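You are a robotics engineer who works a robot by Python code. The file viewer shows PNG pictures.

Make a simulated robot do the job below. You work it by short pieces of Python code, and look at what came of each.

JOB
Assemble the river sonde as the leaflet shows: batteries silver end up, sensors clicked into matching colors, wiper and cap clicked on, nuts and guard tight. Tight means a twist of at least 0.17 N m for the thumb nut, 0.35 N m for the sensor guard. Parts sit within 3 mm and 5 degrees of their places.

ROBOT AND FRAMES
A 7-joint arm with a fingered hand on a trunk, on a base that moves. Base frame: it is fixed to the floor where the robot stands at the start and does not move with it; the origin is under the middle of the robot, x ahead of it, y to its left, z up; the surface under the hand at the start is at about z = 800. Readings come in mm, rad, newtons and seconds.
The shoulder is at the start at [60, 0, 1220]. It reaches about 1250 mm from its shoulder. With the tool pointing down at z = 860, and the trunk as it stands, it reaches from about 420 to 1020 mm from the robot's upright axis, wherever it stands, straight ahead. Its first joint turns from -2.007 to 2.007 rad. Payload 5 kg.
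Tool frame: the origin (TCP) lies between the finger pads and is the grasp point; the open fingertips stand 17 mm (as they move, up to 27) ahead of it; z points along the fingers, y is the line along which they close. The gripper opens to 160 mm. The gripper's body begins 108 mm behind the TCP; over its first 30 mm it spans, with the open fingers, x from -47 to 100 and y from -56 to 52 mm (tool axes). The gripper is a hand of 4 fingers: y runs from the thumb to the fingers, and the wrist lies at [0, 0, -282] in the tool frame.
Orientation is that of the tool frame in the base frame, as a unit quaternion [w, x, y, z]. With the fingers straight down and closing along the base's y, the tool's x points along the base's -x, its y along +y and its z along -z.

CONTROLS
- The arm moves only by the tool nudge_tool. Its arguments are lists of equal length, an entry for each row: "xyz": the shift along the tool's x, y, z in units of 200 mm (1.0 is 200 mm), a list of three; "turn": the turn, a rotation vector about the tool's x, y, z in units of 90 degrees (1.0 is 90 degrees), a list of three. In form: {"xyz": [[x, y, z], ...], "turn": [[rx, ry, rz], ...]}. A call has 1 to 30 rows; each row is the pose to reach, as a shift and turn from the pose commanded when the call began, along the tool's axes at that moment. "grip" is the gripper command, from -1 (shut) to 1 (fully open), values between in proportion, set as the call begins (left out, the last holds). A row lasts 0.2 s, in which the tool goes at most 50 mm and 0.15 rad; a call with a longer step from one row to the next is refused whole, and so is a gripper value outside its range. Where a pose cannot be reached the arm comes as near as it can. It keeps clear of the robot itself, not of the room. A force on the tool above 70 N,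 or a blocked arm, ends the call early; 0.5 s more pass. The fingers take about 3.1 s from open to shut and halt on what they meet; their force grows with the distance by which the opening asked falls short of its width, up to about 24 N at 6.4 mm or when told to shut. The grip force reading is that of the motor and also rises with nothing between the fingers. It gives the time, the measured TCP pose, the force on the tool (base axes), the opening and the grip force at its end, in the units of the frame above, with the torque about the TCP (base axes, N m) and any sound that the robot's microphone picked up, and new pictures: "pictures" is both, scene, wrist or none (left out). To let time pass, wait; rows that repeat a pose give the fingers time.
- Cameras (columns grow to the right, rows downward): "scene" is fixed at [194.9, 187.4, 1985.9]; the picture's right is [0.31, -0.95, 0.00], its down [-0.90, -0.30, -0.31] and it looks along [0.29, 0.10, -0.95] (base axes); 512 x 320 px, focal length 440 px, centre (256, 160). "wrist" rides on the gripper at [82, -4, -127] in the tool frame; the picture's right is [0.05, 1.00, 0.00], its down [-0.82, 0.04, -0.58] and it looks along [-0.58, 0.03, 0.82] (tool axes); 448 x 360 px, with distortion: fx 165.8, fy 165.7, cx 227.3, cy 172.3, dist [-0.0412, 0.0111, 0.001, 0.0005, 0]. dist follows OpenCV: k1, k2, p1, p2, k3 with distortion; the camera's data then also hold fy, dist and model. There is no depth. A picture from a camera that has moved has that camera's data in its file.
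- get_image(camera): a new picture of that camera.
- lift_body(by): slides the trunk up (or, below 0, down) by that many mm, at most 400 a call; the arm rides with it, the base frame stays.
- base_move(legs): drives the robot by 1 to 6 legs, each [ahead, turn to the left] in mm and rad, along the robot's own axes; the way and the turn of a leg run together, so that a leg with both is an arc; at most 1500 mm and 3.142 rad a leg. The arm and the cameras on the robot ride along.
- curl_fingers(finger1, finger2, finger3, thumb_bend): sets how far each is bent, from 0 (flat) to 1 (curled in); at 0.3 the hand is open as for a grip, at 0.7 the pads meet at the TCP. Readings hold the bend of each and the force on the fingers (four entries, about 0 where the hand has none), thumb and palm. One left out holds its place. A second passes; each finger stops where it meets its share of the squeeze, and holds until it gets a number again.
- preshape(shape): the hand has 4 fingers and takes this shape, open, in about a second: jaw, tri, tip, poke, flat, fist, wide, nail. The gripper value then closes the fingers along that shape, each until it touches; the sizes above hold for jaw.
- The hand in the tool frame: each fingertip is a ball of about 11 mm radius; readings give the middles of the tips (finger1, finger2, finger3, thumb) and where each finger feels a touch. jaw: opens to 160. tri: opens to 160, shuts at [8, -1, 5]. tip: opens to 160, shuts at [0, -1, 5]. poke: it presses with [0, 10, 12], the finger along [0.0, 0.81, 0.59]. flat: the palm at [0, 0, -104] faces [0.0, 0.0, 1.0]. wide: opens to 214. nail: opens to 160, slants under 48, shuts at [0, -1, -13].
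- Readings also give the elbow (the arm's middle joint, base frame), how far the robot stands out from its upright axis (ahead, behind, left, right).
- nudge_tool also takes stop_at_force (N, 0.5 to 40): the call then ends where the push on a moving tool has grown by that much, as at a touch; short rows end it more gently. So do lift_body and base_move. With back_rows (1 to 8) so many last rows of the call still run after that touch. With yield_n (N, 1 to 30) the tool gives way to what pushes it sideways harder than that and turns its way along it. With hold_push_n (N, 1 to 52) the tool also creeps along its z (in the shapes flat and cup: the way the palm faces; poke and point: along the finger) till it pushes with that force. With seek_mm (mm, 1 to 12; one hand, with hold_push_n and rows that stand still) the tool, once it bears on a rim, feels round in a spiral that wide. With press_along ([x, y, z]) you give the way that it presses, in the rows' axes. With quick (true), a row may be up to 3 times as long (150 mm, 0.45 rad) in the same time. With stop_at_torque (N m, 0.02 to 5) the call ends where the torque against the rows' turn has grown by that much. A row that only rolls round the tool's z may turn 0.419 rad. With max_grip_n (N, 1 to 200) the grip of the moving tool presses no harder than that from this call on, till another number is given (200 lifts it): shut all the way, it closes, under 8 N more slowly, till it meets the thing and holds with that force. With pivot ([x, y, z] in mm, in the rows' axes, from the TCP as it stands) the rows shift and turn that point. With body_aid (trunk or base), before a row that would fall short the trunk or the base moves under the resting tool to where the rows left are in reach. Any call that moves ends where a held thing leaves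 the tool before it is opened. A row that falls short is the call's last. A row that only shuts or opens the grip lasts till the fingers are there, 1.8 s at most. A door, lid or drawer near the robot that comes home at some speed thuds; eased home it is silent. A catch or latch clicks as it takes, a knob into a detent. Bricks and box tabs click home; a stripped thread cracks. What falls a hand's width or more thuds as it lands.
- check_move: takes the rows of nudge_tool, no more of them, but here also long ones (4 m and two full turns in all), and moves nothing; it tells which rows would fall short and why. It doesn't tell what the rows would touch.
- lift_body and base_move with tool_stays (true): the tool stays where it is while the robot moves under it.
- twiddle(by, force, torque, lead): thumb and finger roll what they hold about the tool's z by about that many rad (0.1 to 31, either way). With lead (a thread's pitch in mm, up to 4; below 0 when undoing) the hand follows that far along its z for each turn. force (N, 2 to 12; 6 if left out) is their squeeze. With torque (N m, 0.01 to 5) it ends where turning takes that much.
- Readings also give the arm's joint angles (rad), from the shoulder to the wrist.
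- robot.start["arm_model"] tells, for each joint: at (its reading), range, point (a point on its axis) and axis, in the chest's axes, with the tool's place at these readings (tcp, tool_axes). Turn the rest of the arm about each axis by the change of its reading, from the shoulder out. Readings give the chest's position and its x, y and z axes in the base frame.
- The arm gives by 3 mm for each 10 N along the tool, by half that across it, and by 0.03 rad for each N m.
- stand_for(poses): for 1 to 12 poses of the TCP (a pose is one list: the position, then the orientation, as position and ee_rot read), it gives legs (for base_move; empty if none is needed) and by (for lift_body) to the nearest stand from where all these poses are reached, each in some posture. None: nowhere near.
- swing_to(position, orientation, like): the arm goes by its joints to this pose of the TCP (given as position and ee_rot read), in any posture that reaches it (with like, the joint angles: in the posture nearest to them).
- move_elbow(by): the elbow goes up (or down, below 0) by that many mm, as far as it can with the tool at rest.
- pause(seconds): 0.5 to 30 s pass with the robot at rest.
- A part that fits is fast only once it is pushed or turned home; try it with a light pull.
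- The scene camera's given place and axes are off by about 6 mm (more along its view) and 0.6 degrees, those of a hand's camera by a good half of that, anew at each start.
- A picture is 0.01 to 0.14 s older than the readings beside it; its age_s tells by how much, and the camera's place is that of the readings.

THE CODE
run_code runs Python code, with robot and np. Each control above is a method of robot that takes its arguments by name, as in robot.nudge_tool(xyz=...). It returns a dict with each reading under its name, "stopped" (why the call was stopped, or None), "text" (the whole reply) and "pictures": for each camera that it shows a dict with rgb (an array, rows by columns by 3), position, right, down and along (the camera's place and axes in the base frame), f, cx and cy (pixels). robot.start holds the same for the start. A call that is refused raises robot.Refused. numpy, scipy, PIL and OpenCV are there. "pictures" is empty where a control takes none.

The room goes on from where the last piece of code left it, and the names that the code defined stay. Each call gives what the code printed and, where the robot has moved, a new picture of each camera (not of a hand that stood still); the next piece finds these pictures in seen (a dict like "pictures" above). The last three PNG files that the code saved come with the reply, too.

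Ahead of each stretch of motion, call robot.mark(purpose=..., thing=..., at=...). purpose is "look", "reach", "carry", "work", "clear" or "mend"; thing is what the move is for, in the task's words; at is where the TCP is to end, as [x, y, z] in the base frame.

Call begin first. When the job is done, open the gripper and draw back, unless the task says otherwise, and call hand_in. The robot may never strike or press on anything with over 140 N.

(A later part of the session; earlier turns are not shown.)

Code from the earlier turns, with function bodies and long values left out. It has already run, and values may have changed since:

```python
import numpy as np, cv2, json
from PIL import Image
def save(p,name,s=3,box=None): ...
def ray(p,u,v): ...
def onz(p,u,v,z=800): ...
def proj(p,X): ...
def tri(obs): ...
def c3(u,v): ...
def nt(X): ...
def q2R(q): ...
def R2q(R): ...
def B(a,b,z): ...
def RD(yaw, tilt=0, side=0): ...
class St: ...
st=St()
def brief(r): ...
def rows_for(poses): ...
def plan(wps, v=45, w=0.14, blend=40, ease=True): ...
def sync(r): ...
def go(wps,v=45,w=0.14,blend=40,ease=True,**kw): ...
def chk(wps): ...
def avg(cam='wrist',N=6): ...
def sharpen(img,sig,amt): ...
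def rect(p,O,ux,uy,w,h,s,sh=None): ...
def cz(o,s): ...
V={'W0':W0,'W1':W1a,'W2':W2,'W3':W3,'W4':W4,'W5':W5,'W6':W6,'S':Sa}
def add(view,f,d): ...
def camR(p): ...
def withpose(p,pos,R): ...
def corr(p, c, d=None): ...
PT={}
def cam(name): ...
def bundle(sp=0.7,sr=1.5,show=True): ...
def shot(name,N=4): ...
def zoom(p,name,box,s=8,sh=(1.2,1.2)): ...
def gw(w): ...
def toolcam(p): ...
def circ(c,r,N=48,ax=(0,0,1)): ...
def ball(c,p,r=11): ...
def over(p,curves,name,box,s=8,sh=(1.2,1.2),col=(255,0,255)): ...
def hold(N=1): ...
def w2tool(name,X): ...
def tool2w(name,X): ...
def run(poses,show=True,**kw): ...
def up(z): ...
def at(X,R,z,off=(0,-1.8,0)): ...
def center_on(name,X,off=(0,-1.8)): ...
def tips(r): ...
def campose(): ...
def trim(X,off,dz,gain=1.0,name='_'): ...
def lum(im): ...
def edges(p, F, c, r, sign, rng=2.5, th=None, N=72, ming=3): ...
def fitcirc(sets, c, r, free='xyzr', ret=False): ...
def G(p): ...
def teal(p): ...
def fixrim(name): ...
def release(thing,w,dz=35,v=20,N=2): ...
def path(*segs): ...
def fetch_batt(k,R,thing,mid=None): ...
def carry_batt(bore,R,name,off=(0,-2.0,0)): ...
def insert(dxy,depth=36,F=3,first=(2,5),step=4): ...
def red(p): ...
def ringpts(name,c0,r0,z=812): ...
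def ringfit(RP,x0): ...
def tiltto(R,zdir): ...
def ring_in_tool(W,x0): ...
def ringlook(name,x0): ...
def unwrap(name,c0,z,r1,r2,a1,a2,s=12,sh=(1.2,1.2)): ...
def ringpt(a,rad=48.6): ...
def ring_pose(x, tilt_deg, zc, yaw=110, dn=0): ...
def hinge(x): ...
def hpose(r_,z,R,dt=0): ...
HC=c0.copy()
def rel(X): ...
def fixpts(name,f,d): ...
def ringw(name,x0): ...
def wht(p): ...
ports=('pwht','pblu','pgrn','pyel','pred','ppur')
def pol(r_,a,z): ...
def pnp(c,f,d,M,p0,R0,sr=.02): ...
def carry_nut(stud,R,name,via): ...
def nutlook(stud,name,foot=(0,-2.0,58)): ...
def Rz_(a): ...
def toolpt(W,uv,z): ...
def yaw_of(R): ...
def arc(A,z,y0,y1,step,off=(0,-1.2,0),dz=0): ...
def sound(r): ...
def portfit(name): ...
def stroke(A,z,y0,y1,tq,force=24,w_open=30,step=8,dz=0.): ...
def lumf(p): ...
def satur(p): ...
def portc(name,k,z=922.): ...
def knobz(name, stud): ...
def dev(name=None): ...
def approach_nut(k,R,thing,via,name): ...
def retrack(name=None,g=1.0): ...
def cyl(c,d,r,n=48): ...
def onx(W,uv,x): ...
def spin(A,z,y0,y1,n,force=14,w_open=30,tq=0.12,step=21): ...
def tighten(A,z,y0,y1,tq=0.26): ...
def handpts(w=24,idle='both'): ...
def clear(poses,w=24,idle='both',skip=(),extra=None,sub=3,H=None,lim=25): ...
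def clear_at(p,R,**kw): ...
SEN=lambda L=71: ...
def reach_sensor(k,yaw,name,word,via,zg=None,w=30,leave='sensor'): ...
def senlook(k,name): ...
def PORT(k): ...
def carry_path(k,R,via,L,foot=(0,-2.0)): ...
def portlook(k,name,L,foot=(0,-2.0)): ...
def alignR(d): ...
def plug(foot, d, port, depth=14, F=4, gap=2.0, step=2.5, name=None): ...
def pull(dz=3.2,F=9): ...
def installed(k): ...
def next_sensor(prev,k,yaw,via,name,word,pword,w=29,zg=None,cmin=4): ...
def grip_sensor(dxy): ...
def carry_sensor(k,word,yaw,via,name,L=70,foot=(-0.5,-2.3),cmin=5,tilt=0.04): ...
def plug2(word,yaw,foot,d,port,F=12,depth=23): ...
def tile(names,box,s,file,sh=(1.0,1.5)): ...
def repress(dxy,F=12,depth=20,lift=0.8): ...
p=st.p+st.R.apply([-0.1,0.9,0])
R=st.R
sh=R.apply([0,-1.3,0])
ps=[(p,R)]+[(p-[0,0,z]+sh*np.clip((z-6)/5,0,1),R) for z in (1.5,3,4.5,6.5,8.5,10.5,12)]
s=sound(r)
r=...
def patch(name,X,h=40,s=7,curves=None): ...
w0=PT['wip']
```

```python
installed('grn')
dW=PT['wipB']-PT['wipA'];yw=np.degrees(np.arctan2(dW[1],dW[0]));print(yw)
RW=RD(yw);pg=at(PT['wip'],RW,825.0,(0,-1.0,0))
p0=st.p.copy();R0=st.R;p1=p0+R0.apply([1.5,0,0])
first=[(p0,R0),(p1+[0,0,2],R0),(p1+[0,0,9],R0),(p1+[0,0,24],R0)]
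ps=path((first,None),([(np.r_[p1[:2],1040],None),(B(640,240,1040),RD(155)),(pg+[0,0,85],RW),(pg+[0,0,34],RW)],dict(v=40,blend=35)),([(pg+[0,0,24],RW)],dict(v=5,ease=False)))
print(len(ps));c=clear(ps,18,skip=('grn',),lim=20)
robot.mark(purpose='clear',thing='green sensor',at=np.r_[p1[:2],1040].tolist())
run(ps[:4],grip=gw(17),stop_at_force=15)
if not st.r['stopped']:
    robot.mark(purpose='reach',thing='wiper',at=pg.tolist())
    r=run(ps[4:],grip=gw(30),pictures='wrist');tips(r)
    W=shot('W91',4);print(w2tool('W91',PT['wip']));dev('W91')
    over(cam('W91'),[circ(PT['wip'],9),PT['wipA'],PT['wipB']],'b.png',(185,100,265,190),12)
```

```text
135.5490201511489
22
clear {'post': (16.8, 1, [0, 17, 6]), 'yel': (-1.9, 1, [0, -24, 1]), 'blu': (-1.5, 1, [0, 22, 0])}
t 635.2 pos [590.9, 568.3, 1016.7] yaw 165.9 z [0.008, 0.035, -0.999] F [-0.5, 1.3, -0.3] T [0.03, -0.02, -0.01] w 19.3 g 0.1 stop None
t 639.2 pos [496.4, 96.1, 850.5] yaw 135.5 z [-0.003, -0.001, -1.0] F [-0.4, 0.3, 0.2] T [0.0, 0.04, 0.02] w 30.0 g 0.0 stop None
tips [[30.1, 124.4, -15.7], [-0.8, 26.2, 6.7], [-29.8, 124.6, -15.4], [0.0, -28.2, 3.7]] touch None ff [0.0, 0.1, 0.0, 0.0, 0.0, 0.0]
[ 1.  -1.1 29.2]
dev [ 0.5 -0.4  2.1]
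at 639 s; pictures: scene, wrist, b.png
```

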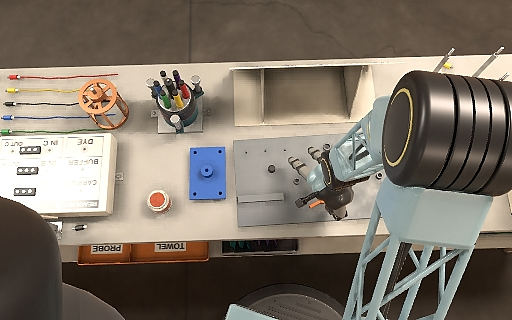

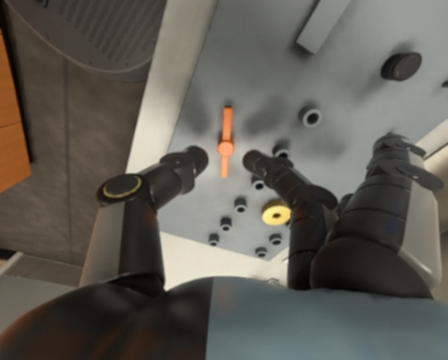

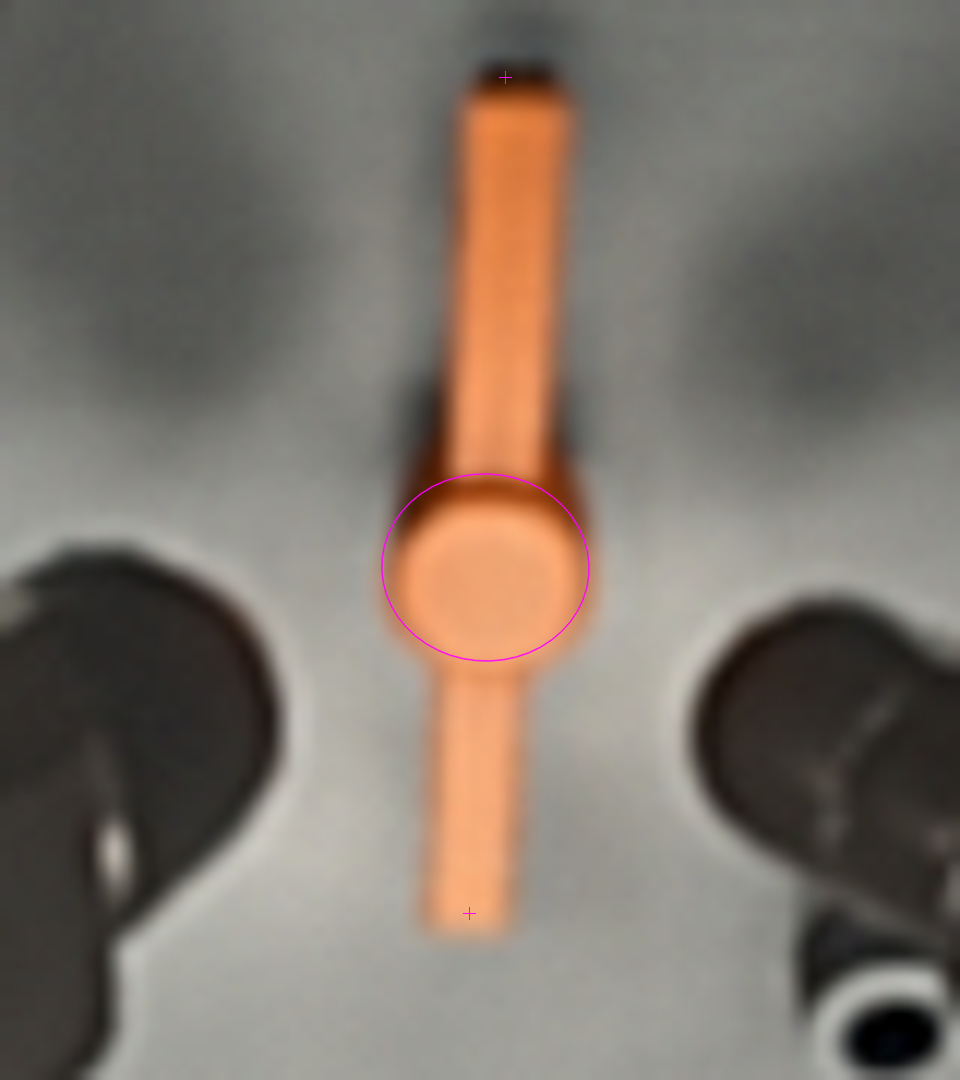

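```python
p=st.p+st.R.apply([-0.3,0,0])
r=run([(np.r_[p[:2],z],st.R) for z in (843,837,832,828,826,824,822,820)],stop_at_force=3);tips(r)
W=shot('W92',4);print(w2tool('W92',PT['wip']));dev('W92')
over(cam('W92'),[circ(PT['wip'],9),PT['wipA'],PT['wipB']],'b.png',(185,110,265,200),12)
```

```text
t 641.1 pos [495.7, 96.3, 826.9] yaw 135.5 z [-0.002, 0.001, -1.0] F [-0.3, 0.9, 1.0] T [-0.04, 0.0, -0.02] w 30.2 g 0.1 stop stopped in row 7: the force on the tool changed by as much as was asked; the commanded pose now lies on the row's line, as far along as the tool got
tips [[30.1, 124.4, -15.7], [-0.8, 26.2, 6.7], [-29.8, 124.6, -15.4], [0.0, -28.2, 3.7]] touch None ff [0.0, 0.0, 0.0, 0.0, 0.2, 0.1]
[-0.1 -0.7  4.9]
dev [-0.7  0.1  0.1]
at 641 s; pictures: scene, wrist, b.png
```

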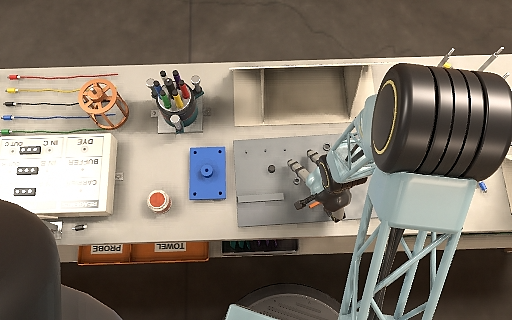

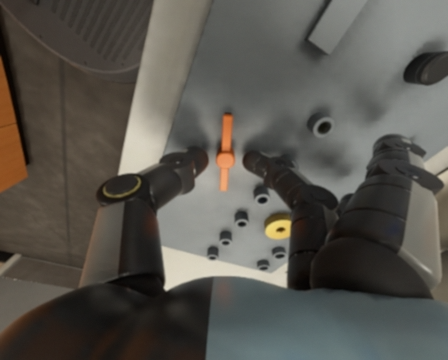

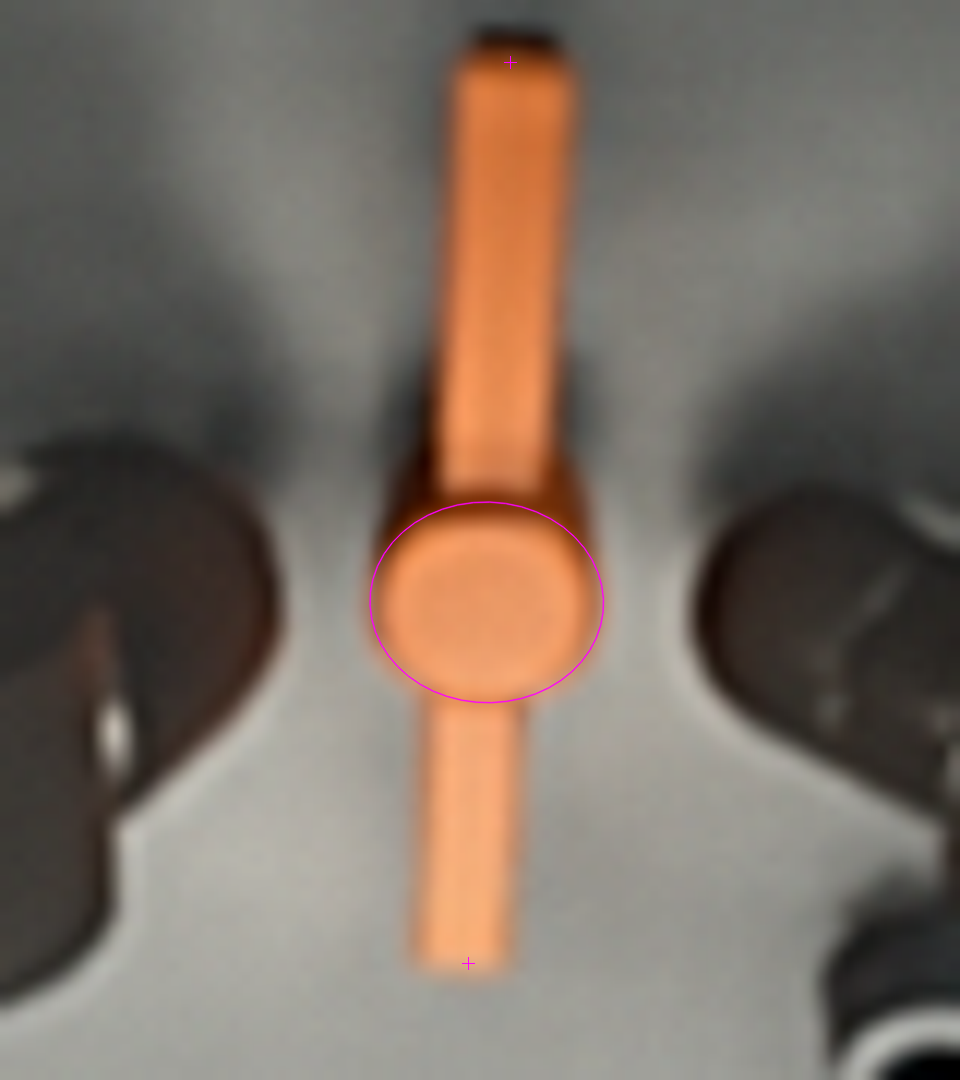

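```python
r=run([(st.p-[0,0,2],st.R)]*3,grip=-1,max_grip_n=11);tips(r)
if r['finger forces'][1]<5: r=run(hold(1),grip=-1);tips(r)
robot.mark(purpose='carry',thing='wiper',at=np.r_[HC[:2],1012].tolist())
r=run([(up(z),st.R) for z in (828,834,843,855)],pictures='wrist');tips(r)
W=shot('W93',4);tile(['W92','W93'],(200,108,250,198),11,'c.png')
```

```text
t 642.2 pos [496.5, 96.4, 827.3] yaw 135.4 z [-0.006, -0.004, -1.0] F [-1.0, -1.8, 8.7] T [-0.1, 0.08, 0.02] w 13.3 g 6.5 stop None
tips [[30.1, 124.4, -15.7], [-0.3, 17.5, 7.0], [-29.8, 124.6, -15.4], [0.3, -21.9, 4.9]] touch [None, [-1.0, 12.1, 13.8], None, [-1.0, -20.7, 16.5]] ff [0.0, 3.7, 0.0, 0.1, 7.4, 0.0]
t 642.9 pos [495.6, 95.2, 825.9] yaw 135.4 z [-0.006, -0.004, -1.0] F [-1.0, -2.0, 6.6] T [-0.11, 0.09, 0.0] w 15.6 g 10.7 stop None
tips [[30.2, 111.7, -5.8], [-0.3, 15.0, 5.7], [-30.2, 111.9, -4.6], [-0.6, -21.7, 3.6]] touch [None, [-0.3, 7.6, 6.5], None, [0.4, -16.2, 9.3]] ff [0.0, 8.6, 0.0, 0.0, 14.4, 0.0]
t 644.2 pos [496.9, 96.8, 854.3] yaw 135.3 z [-0.002, 0.001, -1.0] F [-0.3, -0.1, -0.4] T [0.01, -0.02, -0.03] w 15.2 g 11.0 stop None
tips [[29.8, 95.8, 4.5], [-0.3, 15.0, 5.7], [-30.5, 96.1, 4.8], [-0.6, -21.7, 3.6]] touch [None, [0.2, 6.3, 4.7], None, [0.6, -11.1, 3.8]] ff [0.0, 9.6, 0.0, 0.0, 9.7, 0.0]
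at 644 s; pictures: scene, wrist, c.png
```

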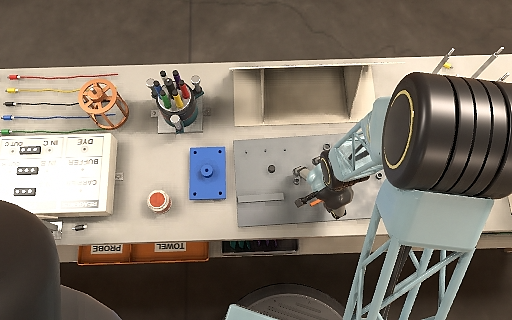

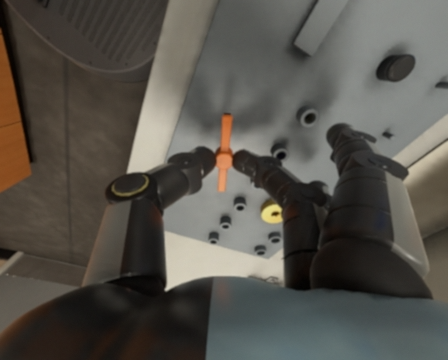

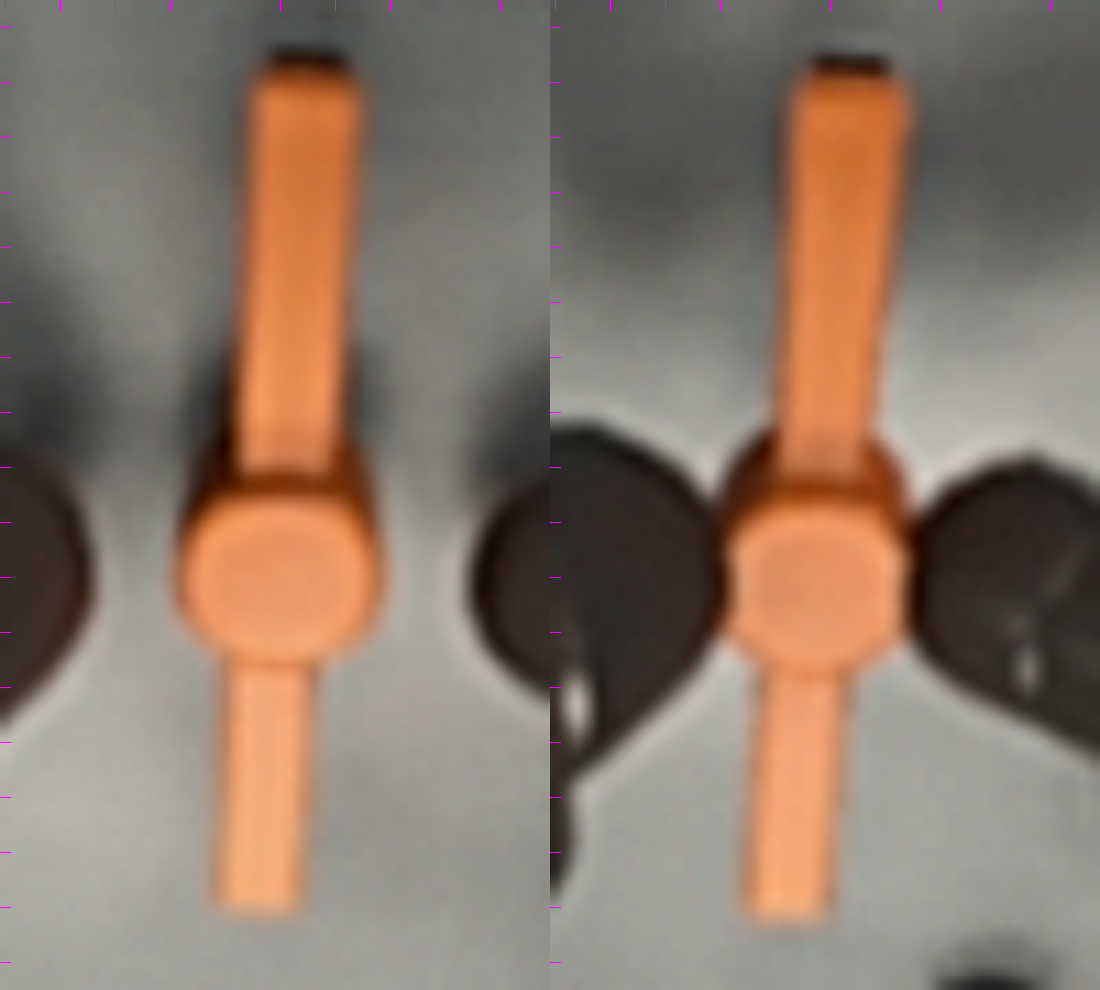

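```python
db=PORT('blu')-PORT('red');yb=np.degrees(np.arctan2(db[1],db[0]));print(yb)
RWP=RD(yb+1.2);HUB=np.array([-0.3,-2.2,17.5])
PIN=np.r_[HC[:2],1002.5];ph=PIN+[0,0,4]-RWP.apply(HUB)
WIP=np.array([[x,-2,13,6] for x in (-36,-18,0,18,36)],float)
ps=path(([(up(900),None),(B(600,200,1050),RD(125)),(np.r_[ph[:2],1060],RWP),(ph+[0,0,10],RWP)],dict(v=38,blend=30)),([(ph,RWP)],dict(v=4,ease=False)))
print(len(ps));c=clear(ps,16,extra=WIP,lim=20);assert c>1.5
r=run(ps,pictures='wrist');tips(r)
def toplook(name,hub):
    W=shot(name,6);tc=toolcam(W);s=w2tool(name,PIN);print('pin in tool',s);dev(name)
    over(cam(name),[circ(PORT(q[1:])+[0,0,66.5],6.8) for q in ports]+[circ(np.r_[HC[:2],993],9.3),circ(PIN,2.5)],'a.png',(180,100,270,195),12)
    over(tc,[circ(hub,9),circ(hub-[0,0,14.3],9)],'b.png',(200,130,250,180),20)
toplook('W94',HUB)
```

```text
110.19371580748009
21
clear {'post': (12.0, 21, [0, -2, 13]), 'pin': (3.0, 21, [0, -2, 13]), 'blu': (16.0, 21, [36, -2, 13]), 'red': (16.0, 21, [-36, -2, 13])}
t 648.7 pos [625.2, 563.5, 1021.9] yaw 111.6 z [-0.003, -0.001, -1.0] F [-0.7, -0.1, -0.2] T [-0.04, 0.01, -0.04] w 14.5 g 10.3 stop None
tips [[29.8, 95.8, 4.5], [-0.3, 15.0, 5.7], [-29.8, 94.7, 4.0], [-0.6, -21.7, 3.6]] touch [None, [-0.7, 7.1, 5.0], None, [0.3, -10.5, 4.0]] ff [0.0, 9.4, 0.1, 0.0, 9.5, 0.1]
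pin in tool [-0.9 -1.5 19.8]
dev [-1.   0.5 -1.8]
at 649 s; pictures: scene, wrist, a.png, b.png
```

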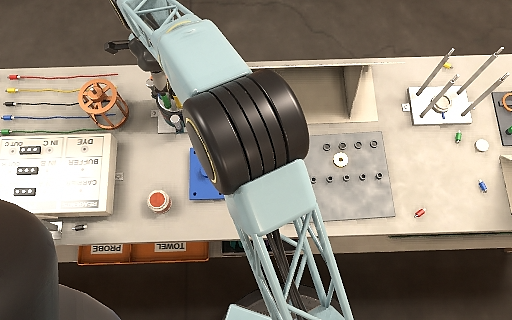

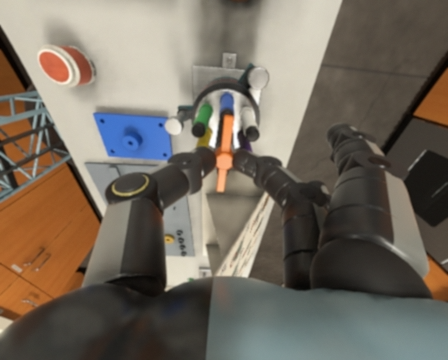

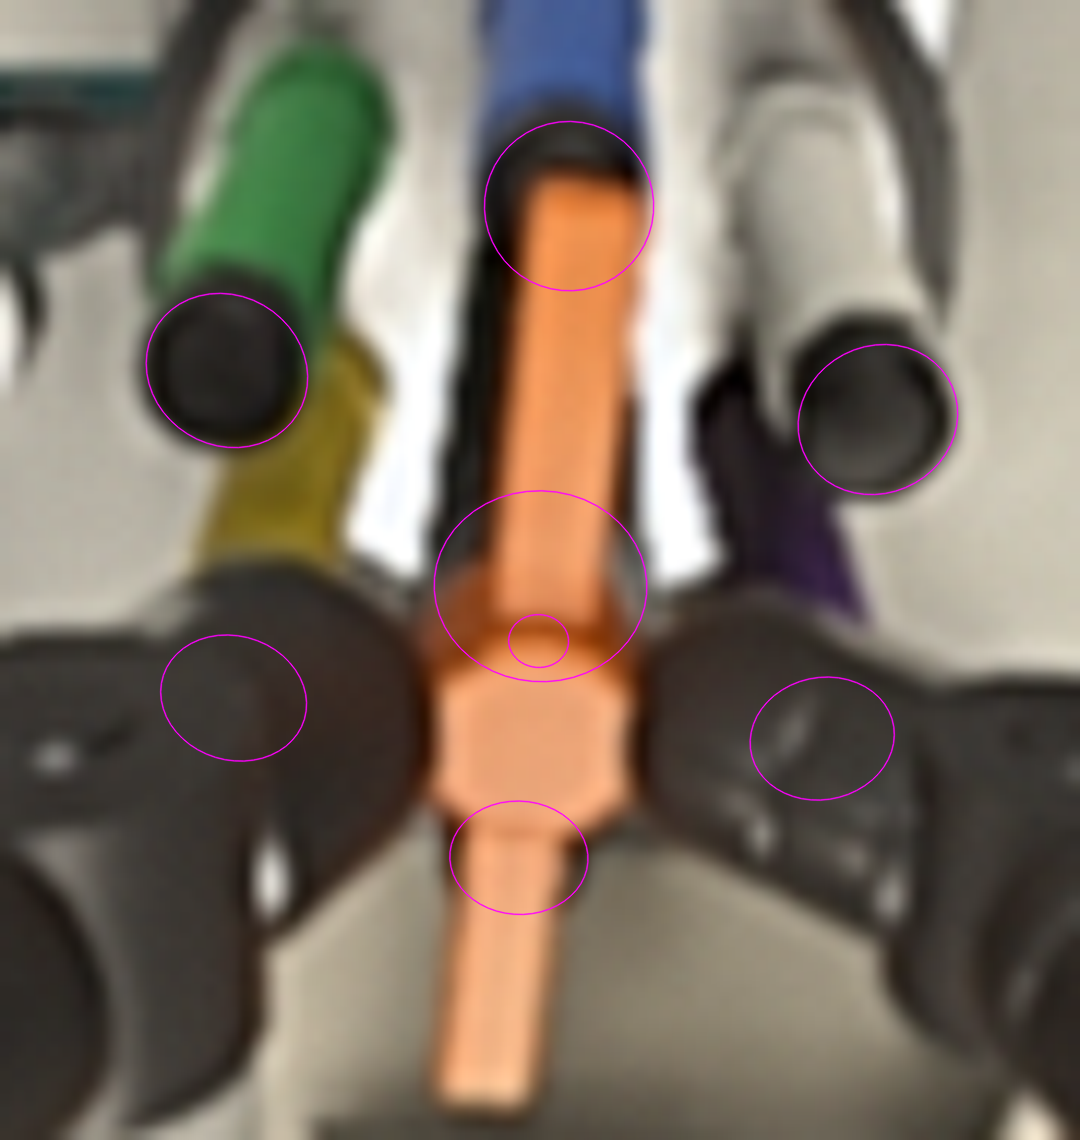

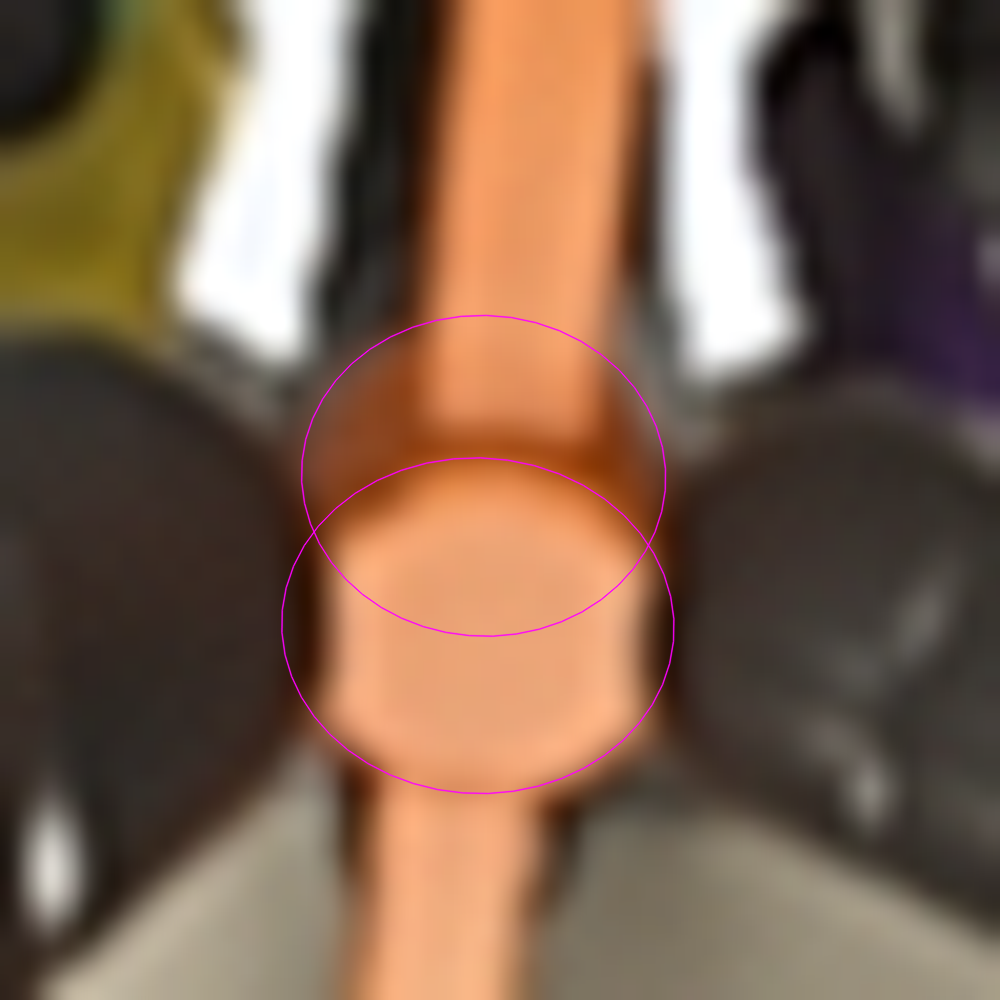

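```python
robot.mark(purpose='work',thing='wiper',at=up(1010).tolist())
hub=np.array([-0.9,-2.4,17.5]);P=st.p+st.R.apply([-0.8,-1.9,19.8]);R=RD(yaw_of(st.R)+1.8)
ps=[(P+[0,0,h]-R.apply(hub),R) for h in (2,1,-0.5,-2,-4,-6,-8,-10,-12)]
r=run(ps,stop_at_force=4,pictures='wrist');tips(r);print(sound(r))
toplook('W95',hub)
```

```text
t 650.7 pos [626.4, 563.2, 1018.2] yaw 113.3 z [0.0, 0.0, -1.0] F [0.1, -0.6, -0.6] T [-0.03, 0.0, -0.04] w 15.1 g 10.9 stop stopped in row 7: the force on the tool changed by as much as was asked; the commanded pose now lies on the row's line, as far along as the tool got
tips [[29.8, 95.8, 4.5], [-0.3, 15.0, 5.7], [-29.8, 94.7, 4.0], [0.8, -20.0, 4.2]] touch [None, [-1.3, 8.0, 5.6], None, [-0.4, -9.3, 3.5]] ff [0.0, 9.7, 0.0, 0.1, 9.5, 0.0]
[]
pin in tool [-1.6 -2.3 15.2]
dev [-0.7  0.7 -0.4]
at 651 s; pictures: scene, wrist, a.png, b.png
```

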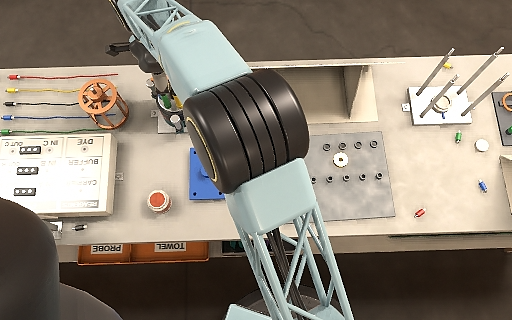

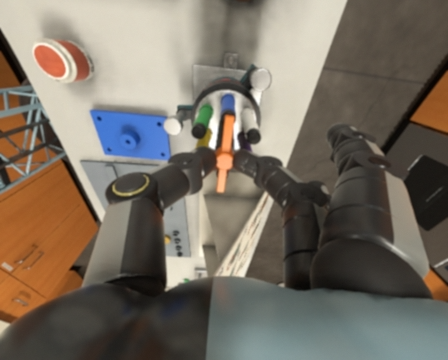

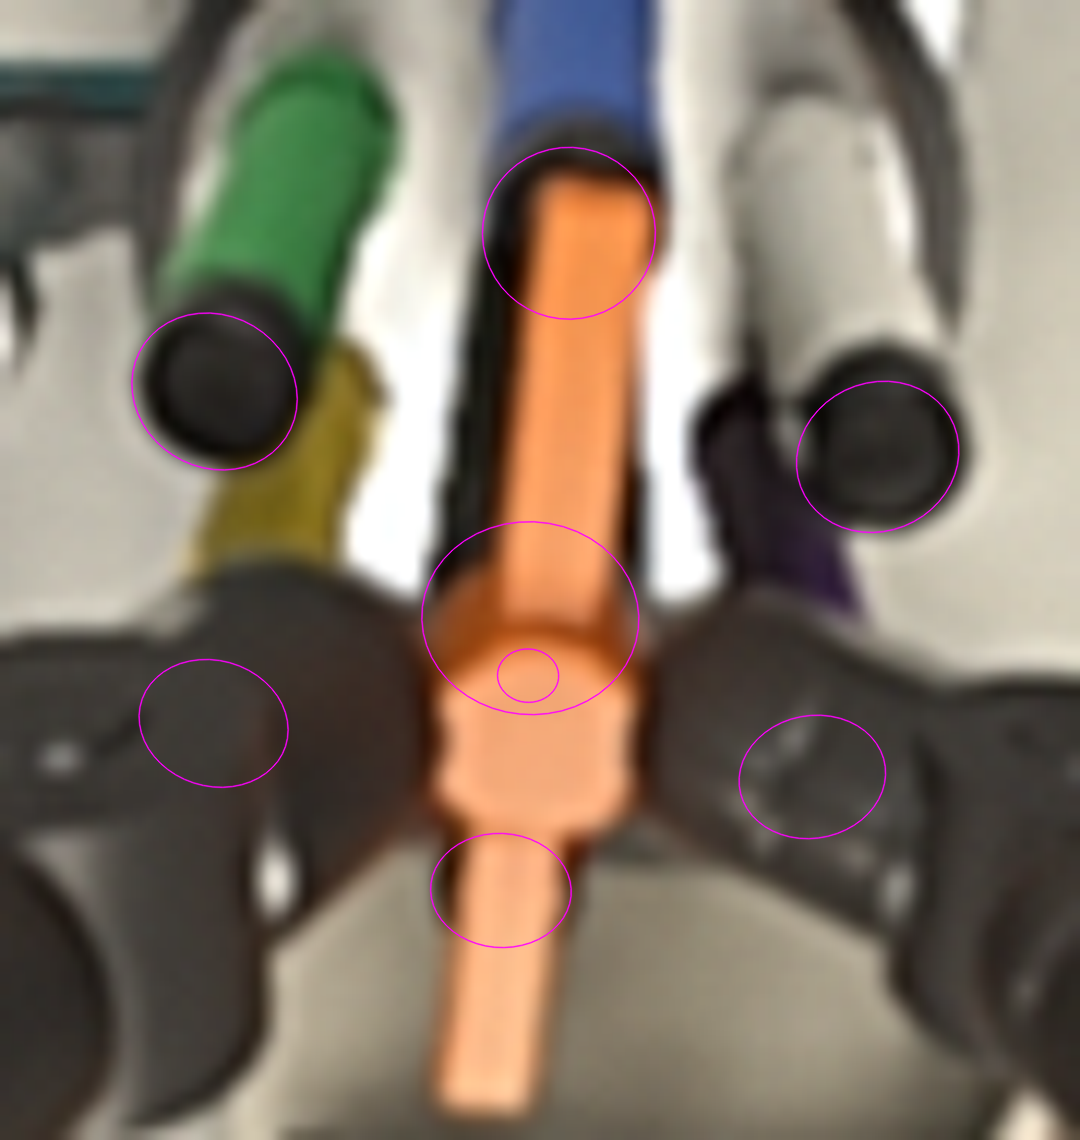

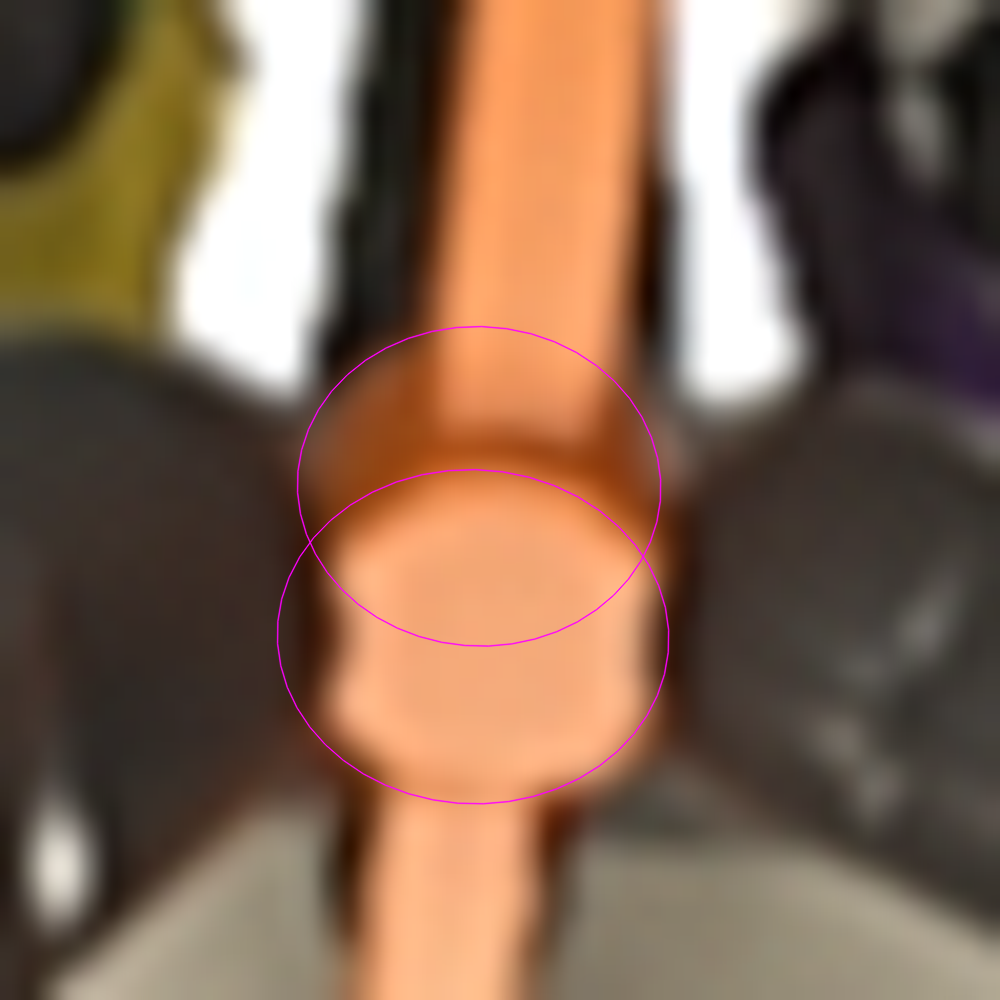

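```python
z0=st.p[2]
r=run([(st.p-[0,0,z],st.R) for z in (0.7,1.5,2.5,3.5,4.5,5.5,6.5,8,9.5,11,12.5,14)],stop_at_force=10,grip=-1,max_grip_n=18,pictures='wrist');tips(r);print(sound(r),z0-st.p[2])
toplook('W96',hub)
```

```text
t 653.9 pos [626.3, 564.0, 1009.0] yaw 113.3 z [0.001, 0.002, -1.0] F [0.4, -0.9, 3.4] T [0.02, -0.04, 0.03] w 15.9 g 18.0 stop stopped in row 12: the force on the tool changed by as much as was asked; the commanded pose now lies on the row's line, as far along as the tool got
tips [[29.8, 95.8, 4.5], [-0.1, 15.2, 5.0], [-29.3, 93.8, 4.6], [0.2, -20.9, 2.8]] touch [None, [-1.5, 7.6, 5.3], None, [0.0, -9.9, 3.4]] ff [0.1, 17.1, 0.0, 0.1, 17.4, 0.0]
['heard: snap'] 9.200000000000045
pin in tool [ 0.2 -2.   6.5]
dev [-0.5 -0.1  0. ]
at 654 s; pictures: scene, wrist, a.png, b.png
```

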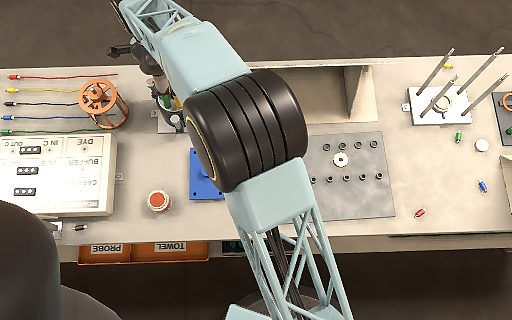

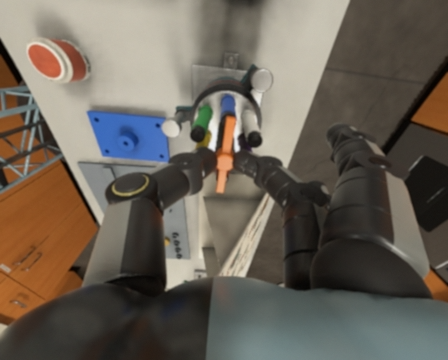

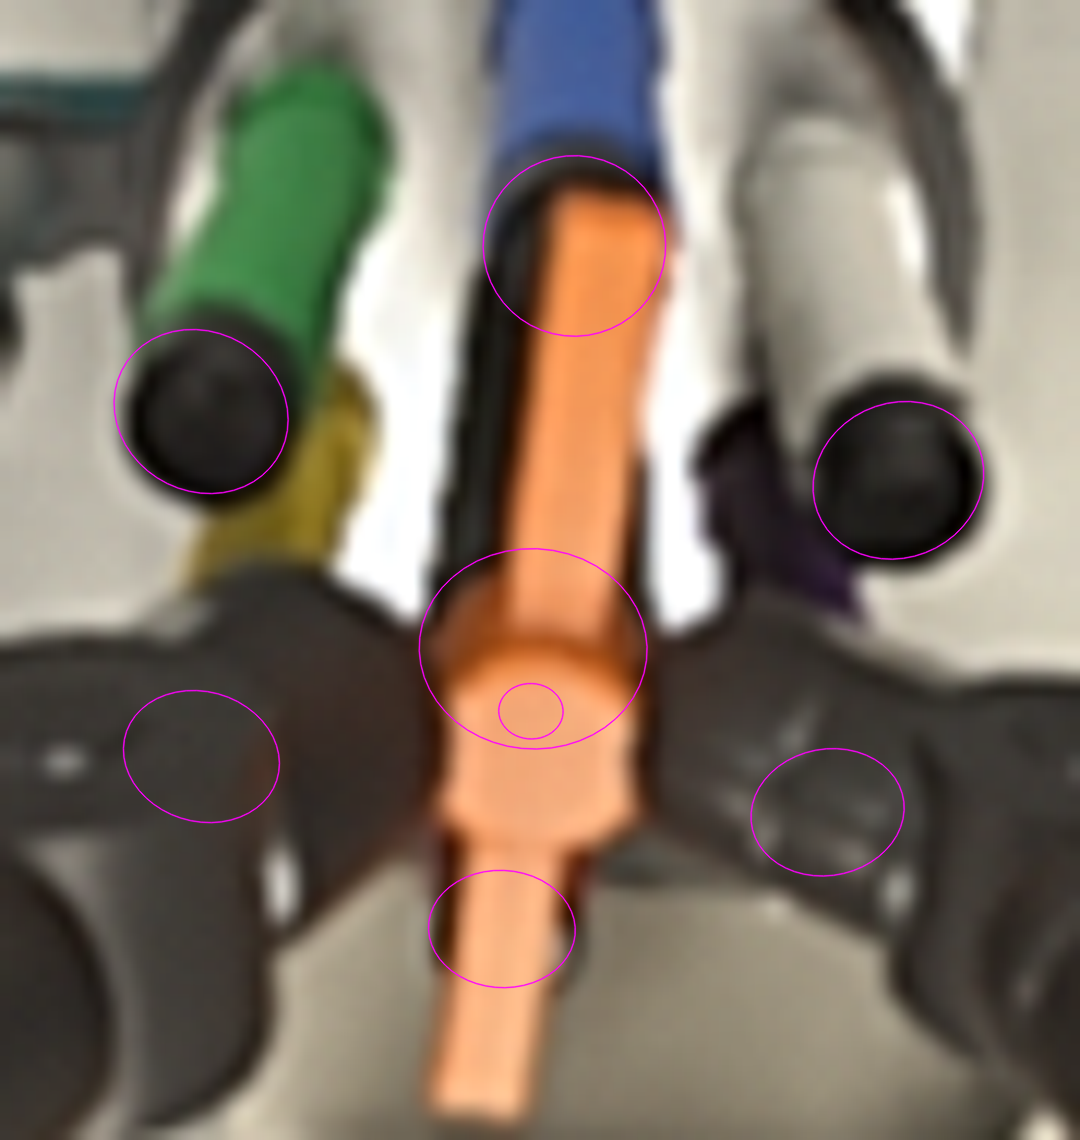

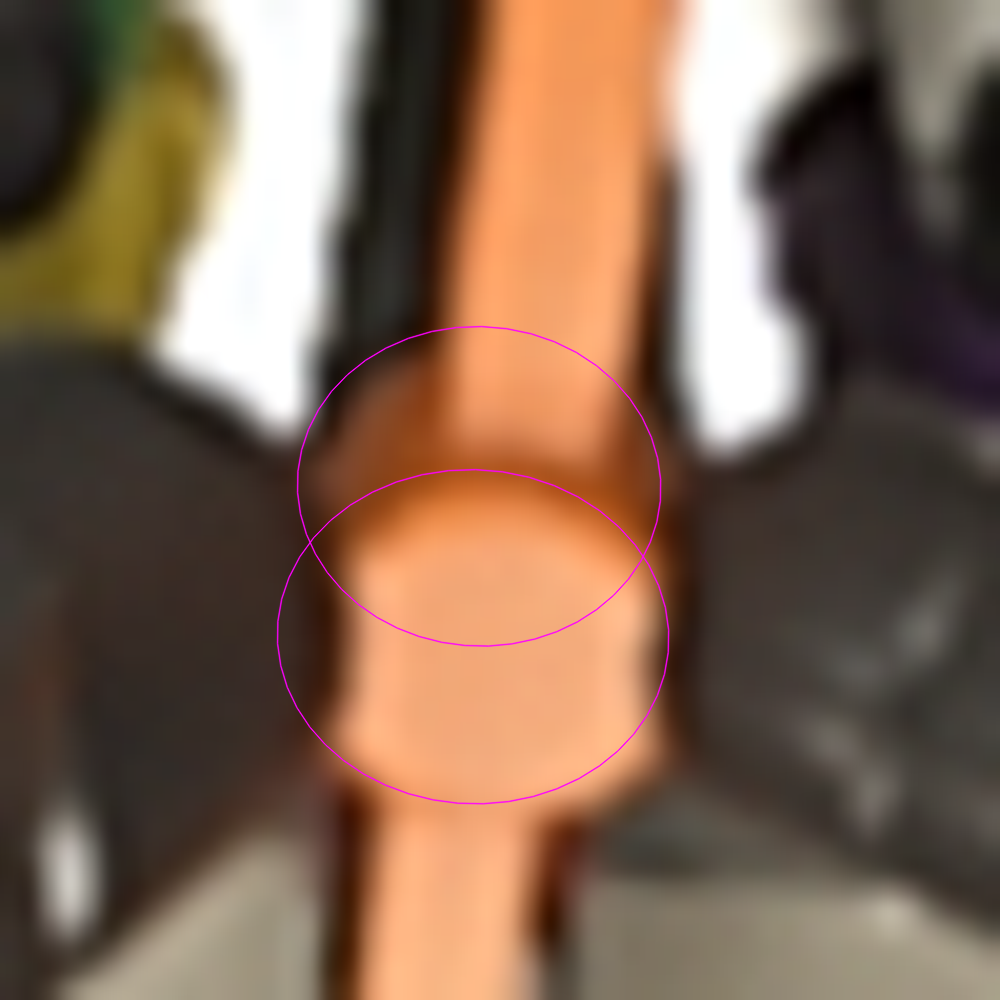

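```python
r=pull(2.8,F=r['ft_force'][2]+7);tips(r)
zoom(V['W78'],'a.png',(300,55,448,185),9)
zoom(V['W90'],'b.png',(290,0,448,130),9)
zoom(V['W70'],'c.png',(0,65,130,200),9)
```

```text
pull: F [0.0, -2.6, -2.2] z 1011.3 None []
tips [[29.8, 95.8, 4.5], [-0.1, 15.2, 5.0], [-29.3, 93.8, 4.6], [0.2, -20.9, 2.8]] touch [None, [-1.6, 8.4, 5.5], None, [0.0, -9.4, 3.3]] ff [0.1, 15.7, 0.0, 0.0, 16.7, 0.0]
at 655 s; pictures: scene, wrist, a.png, b.png, c.png
```

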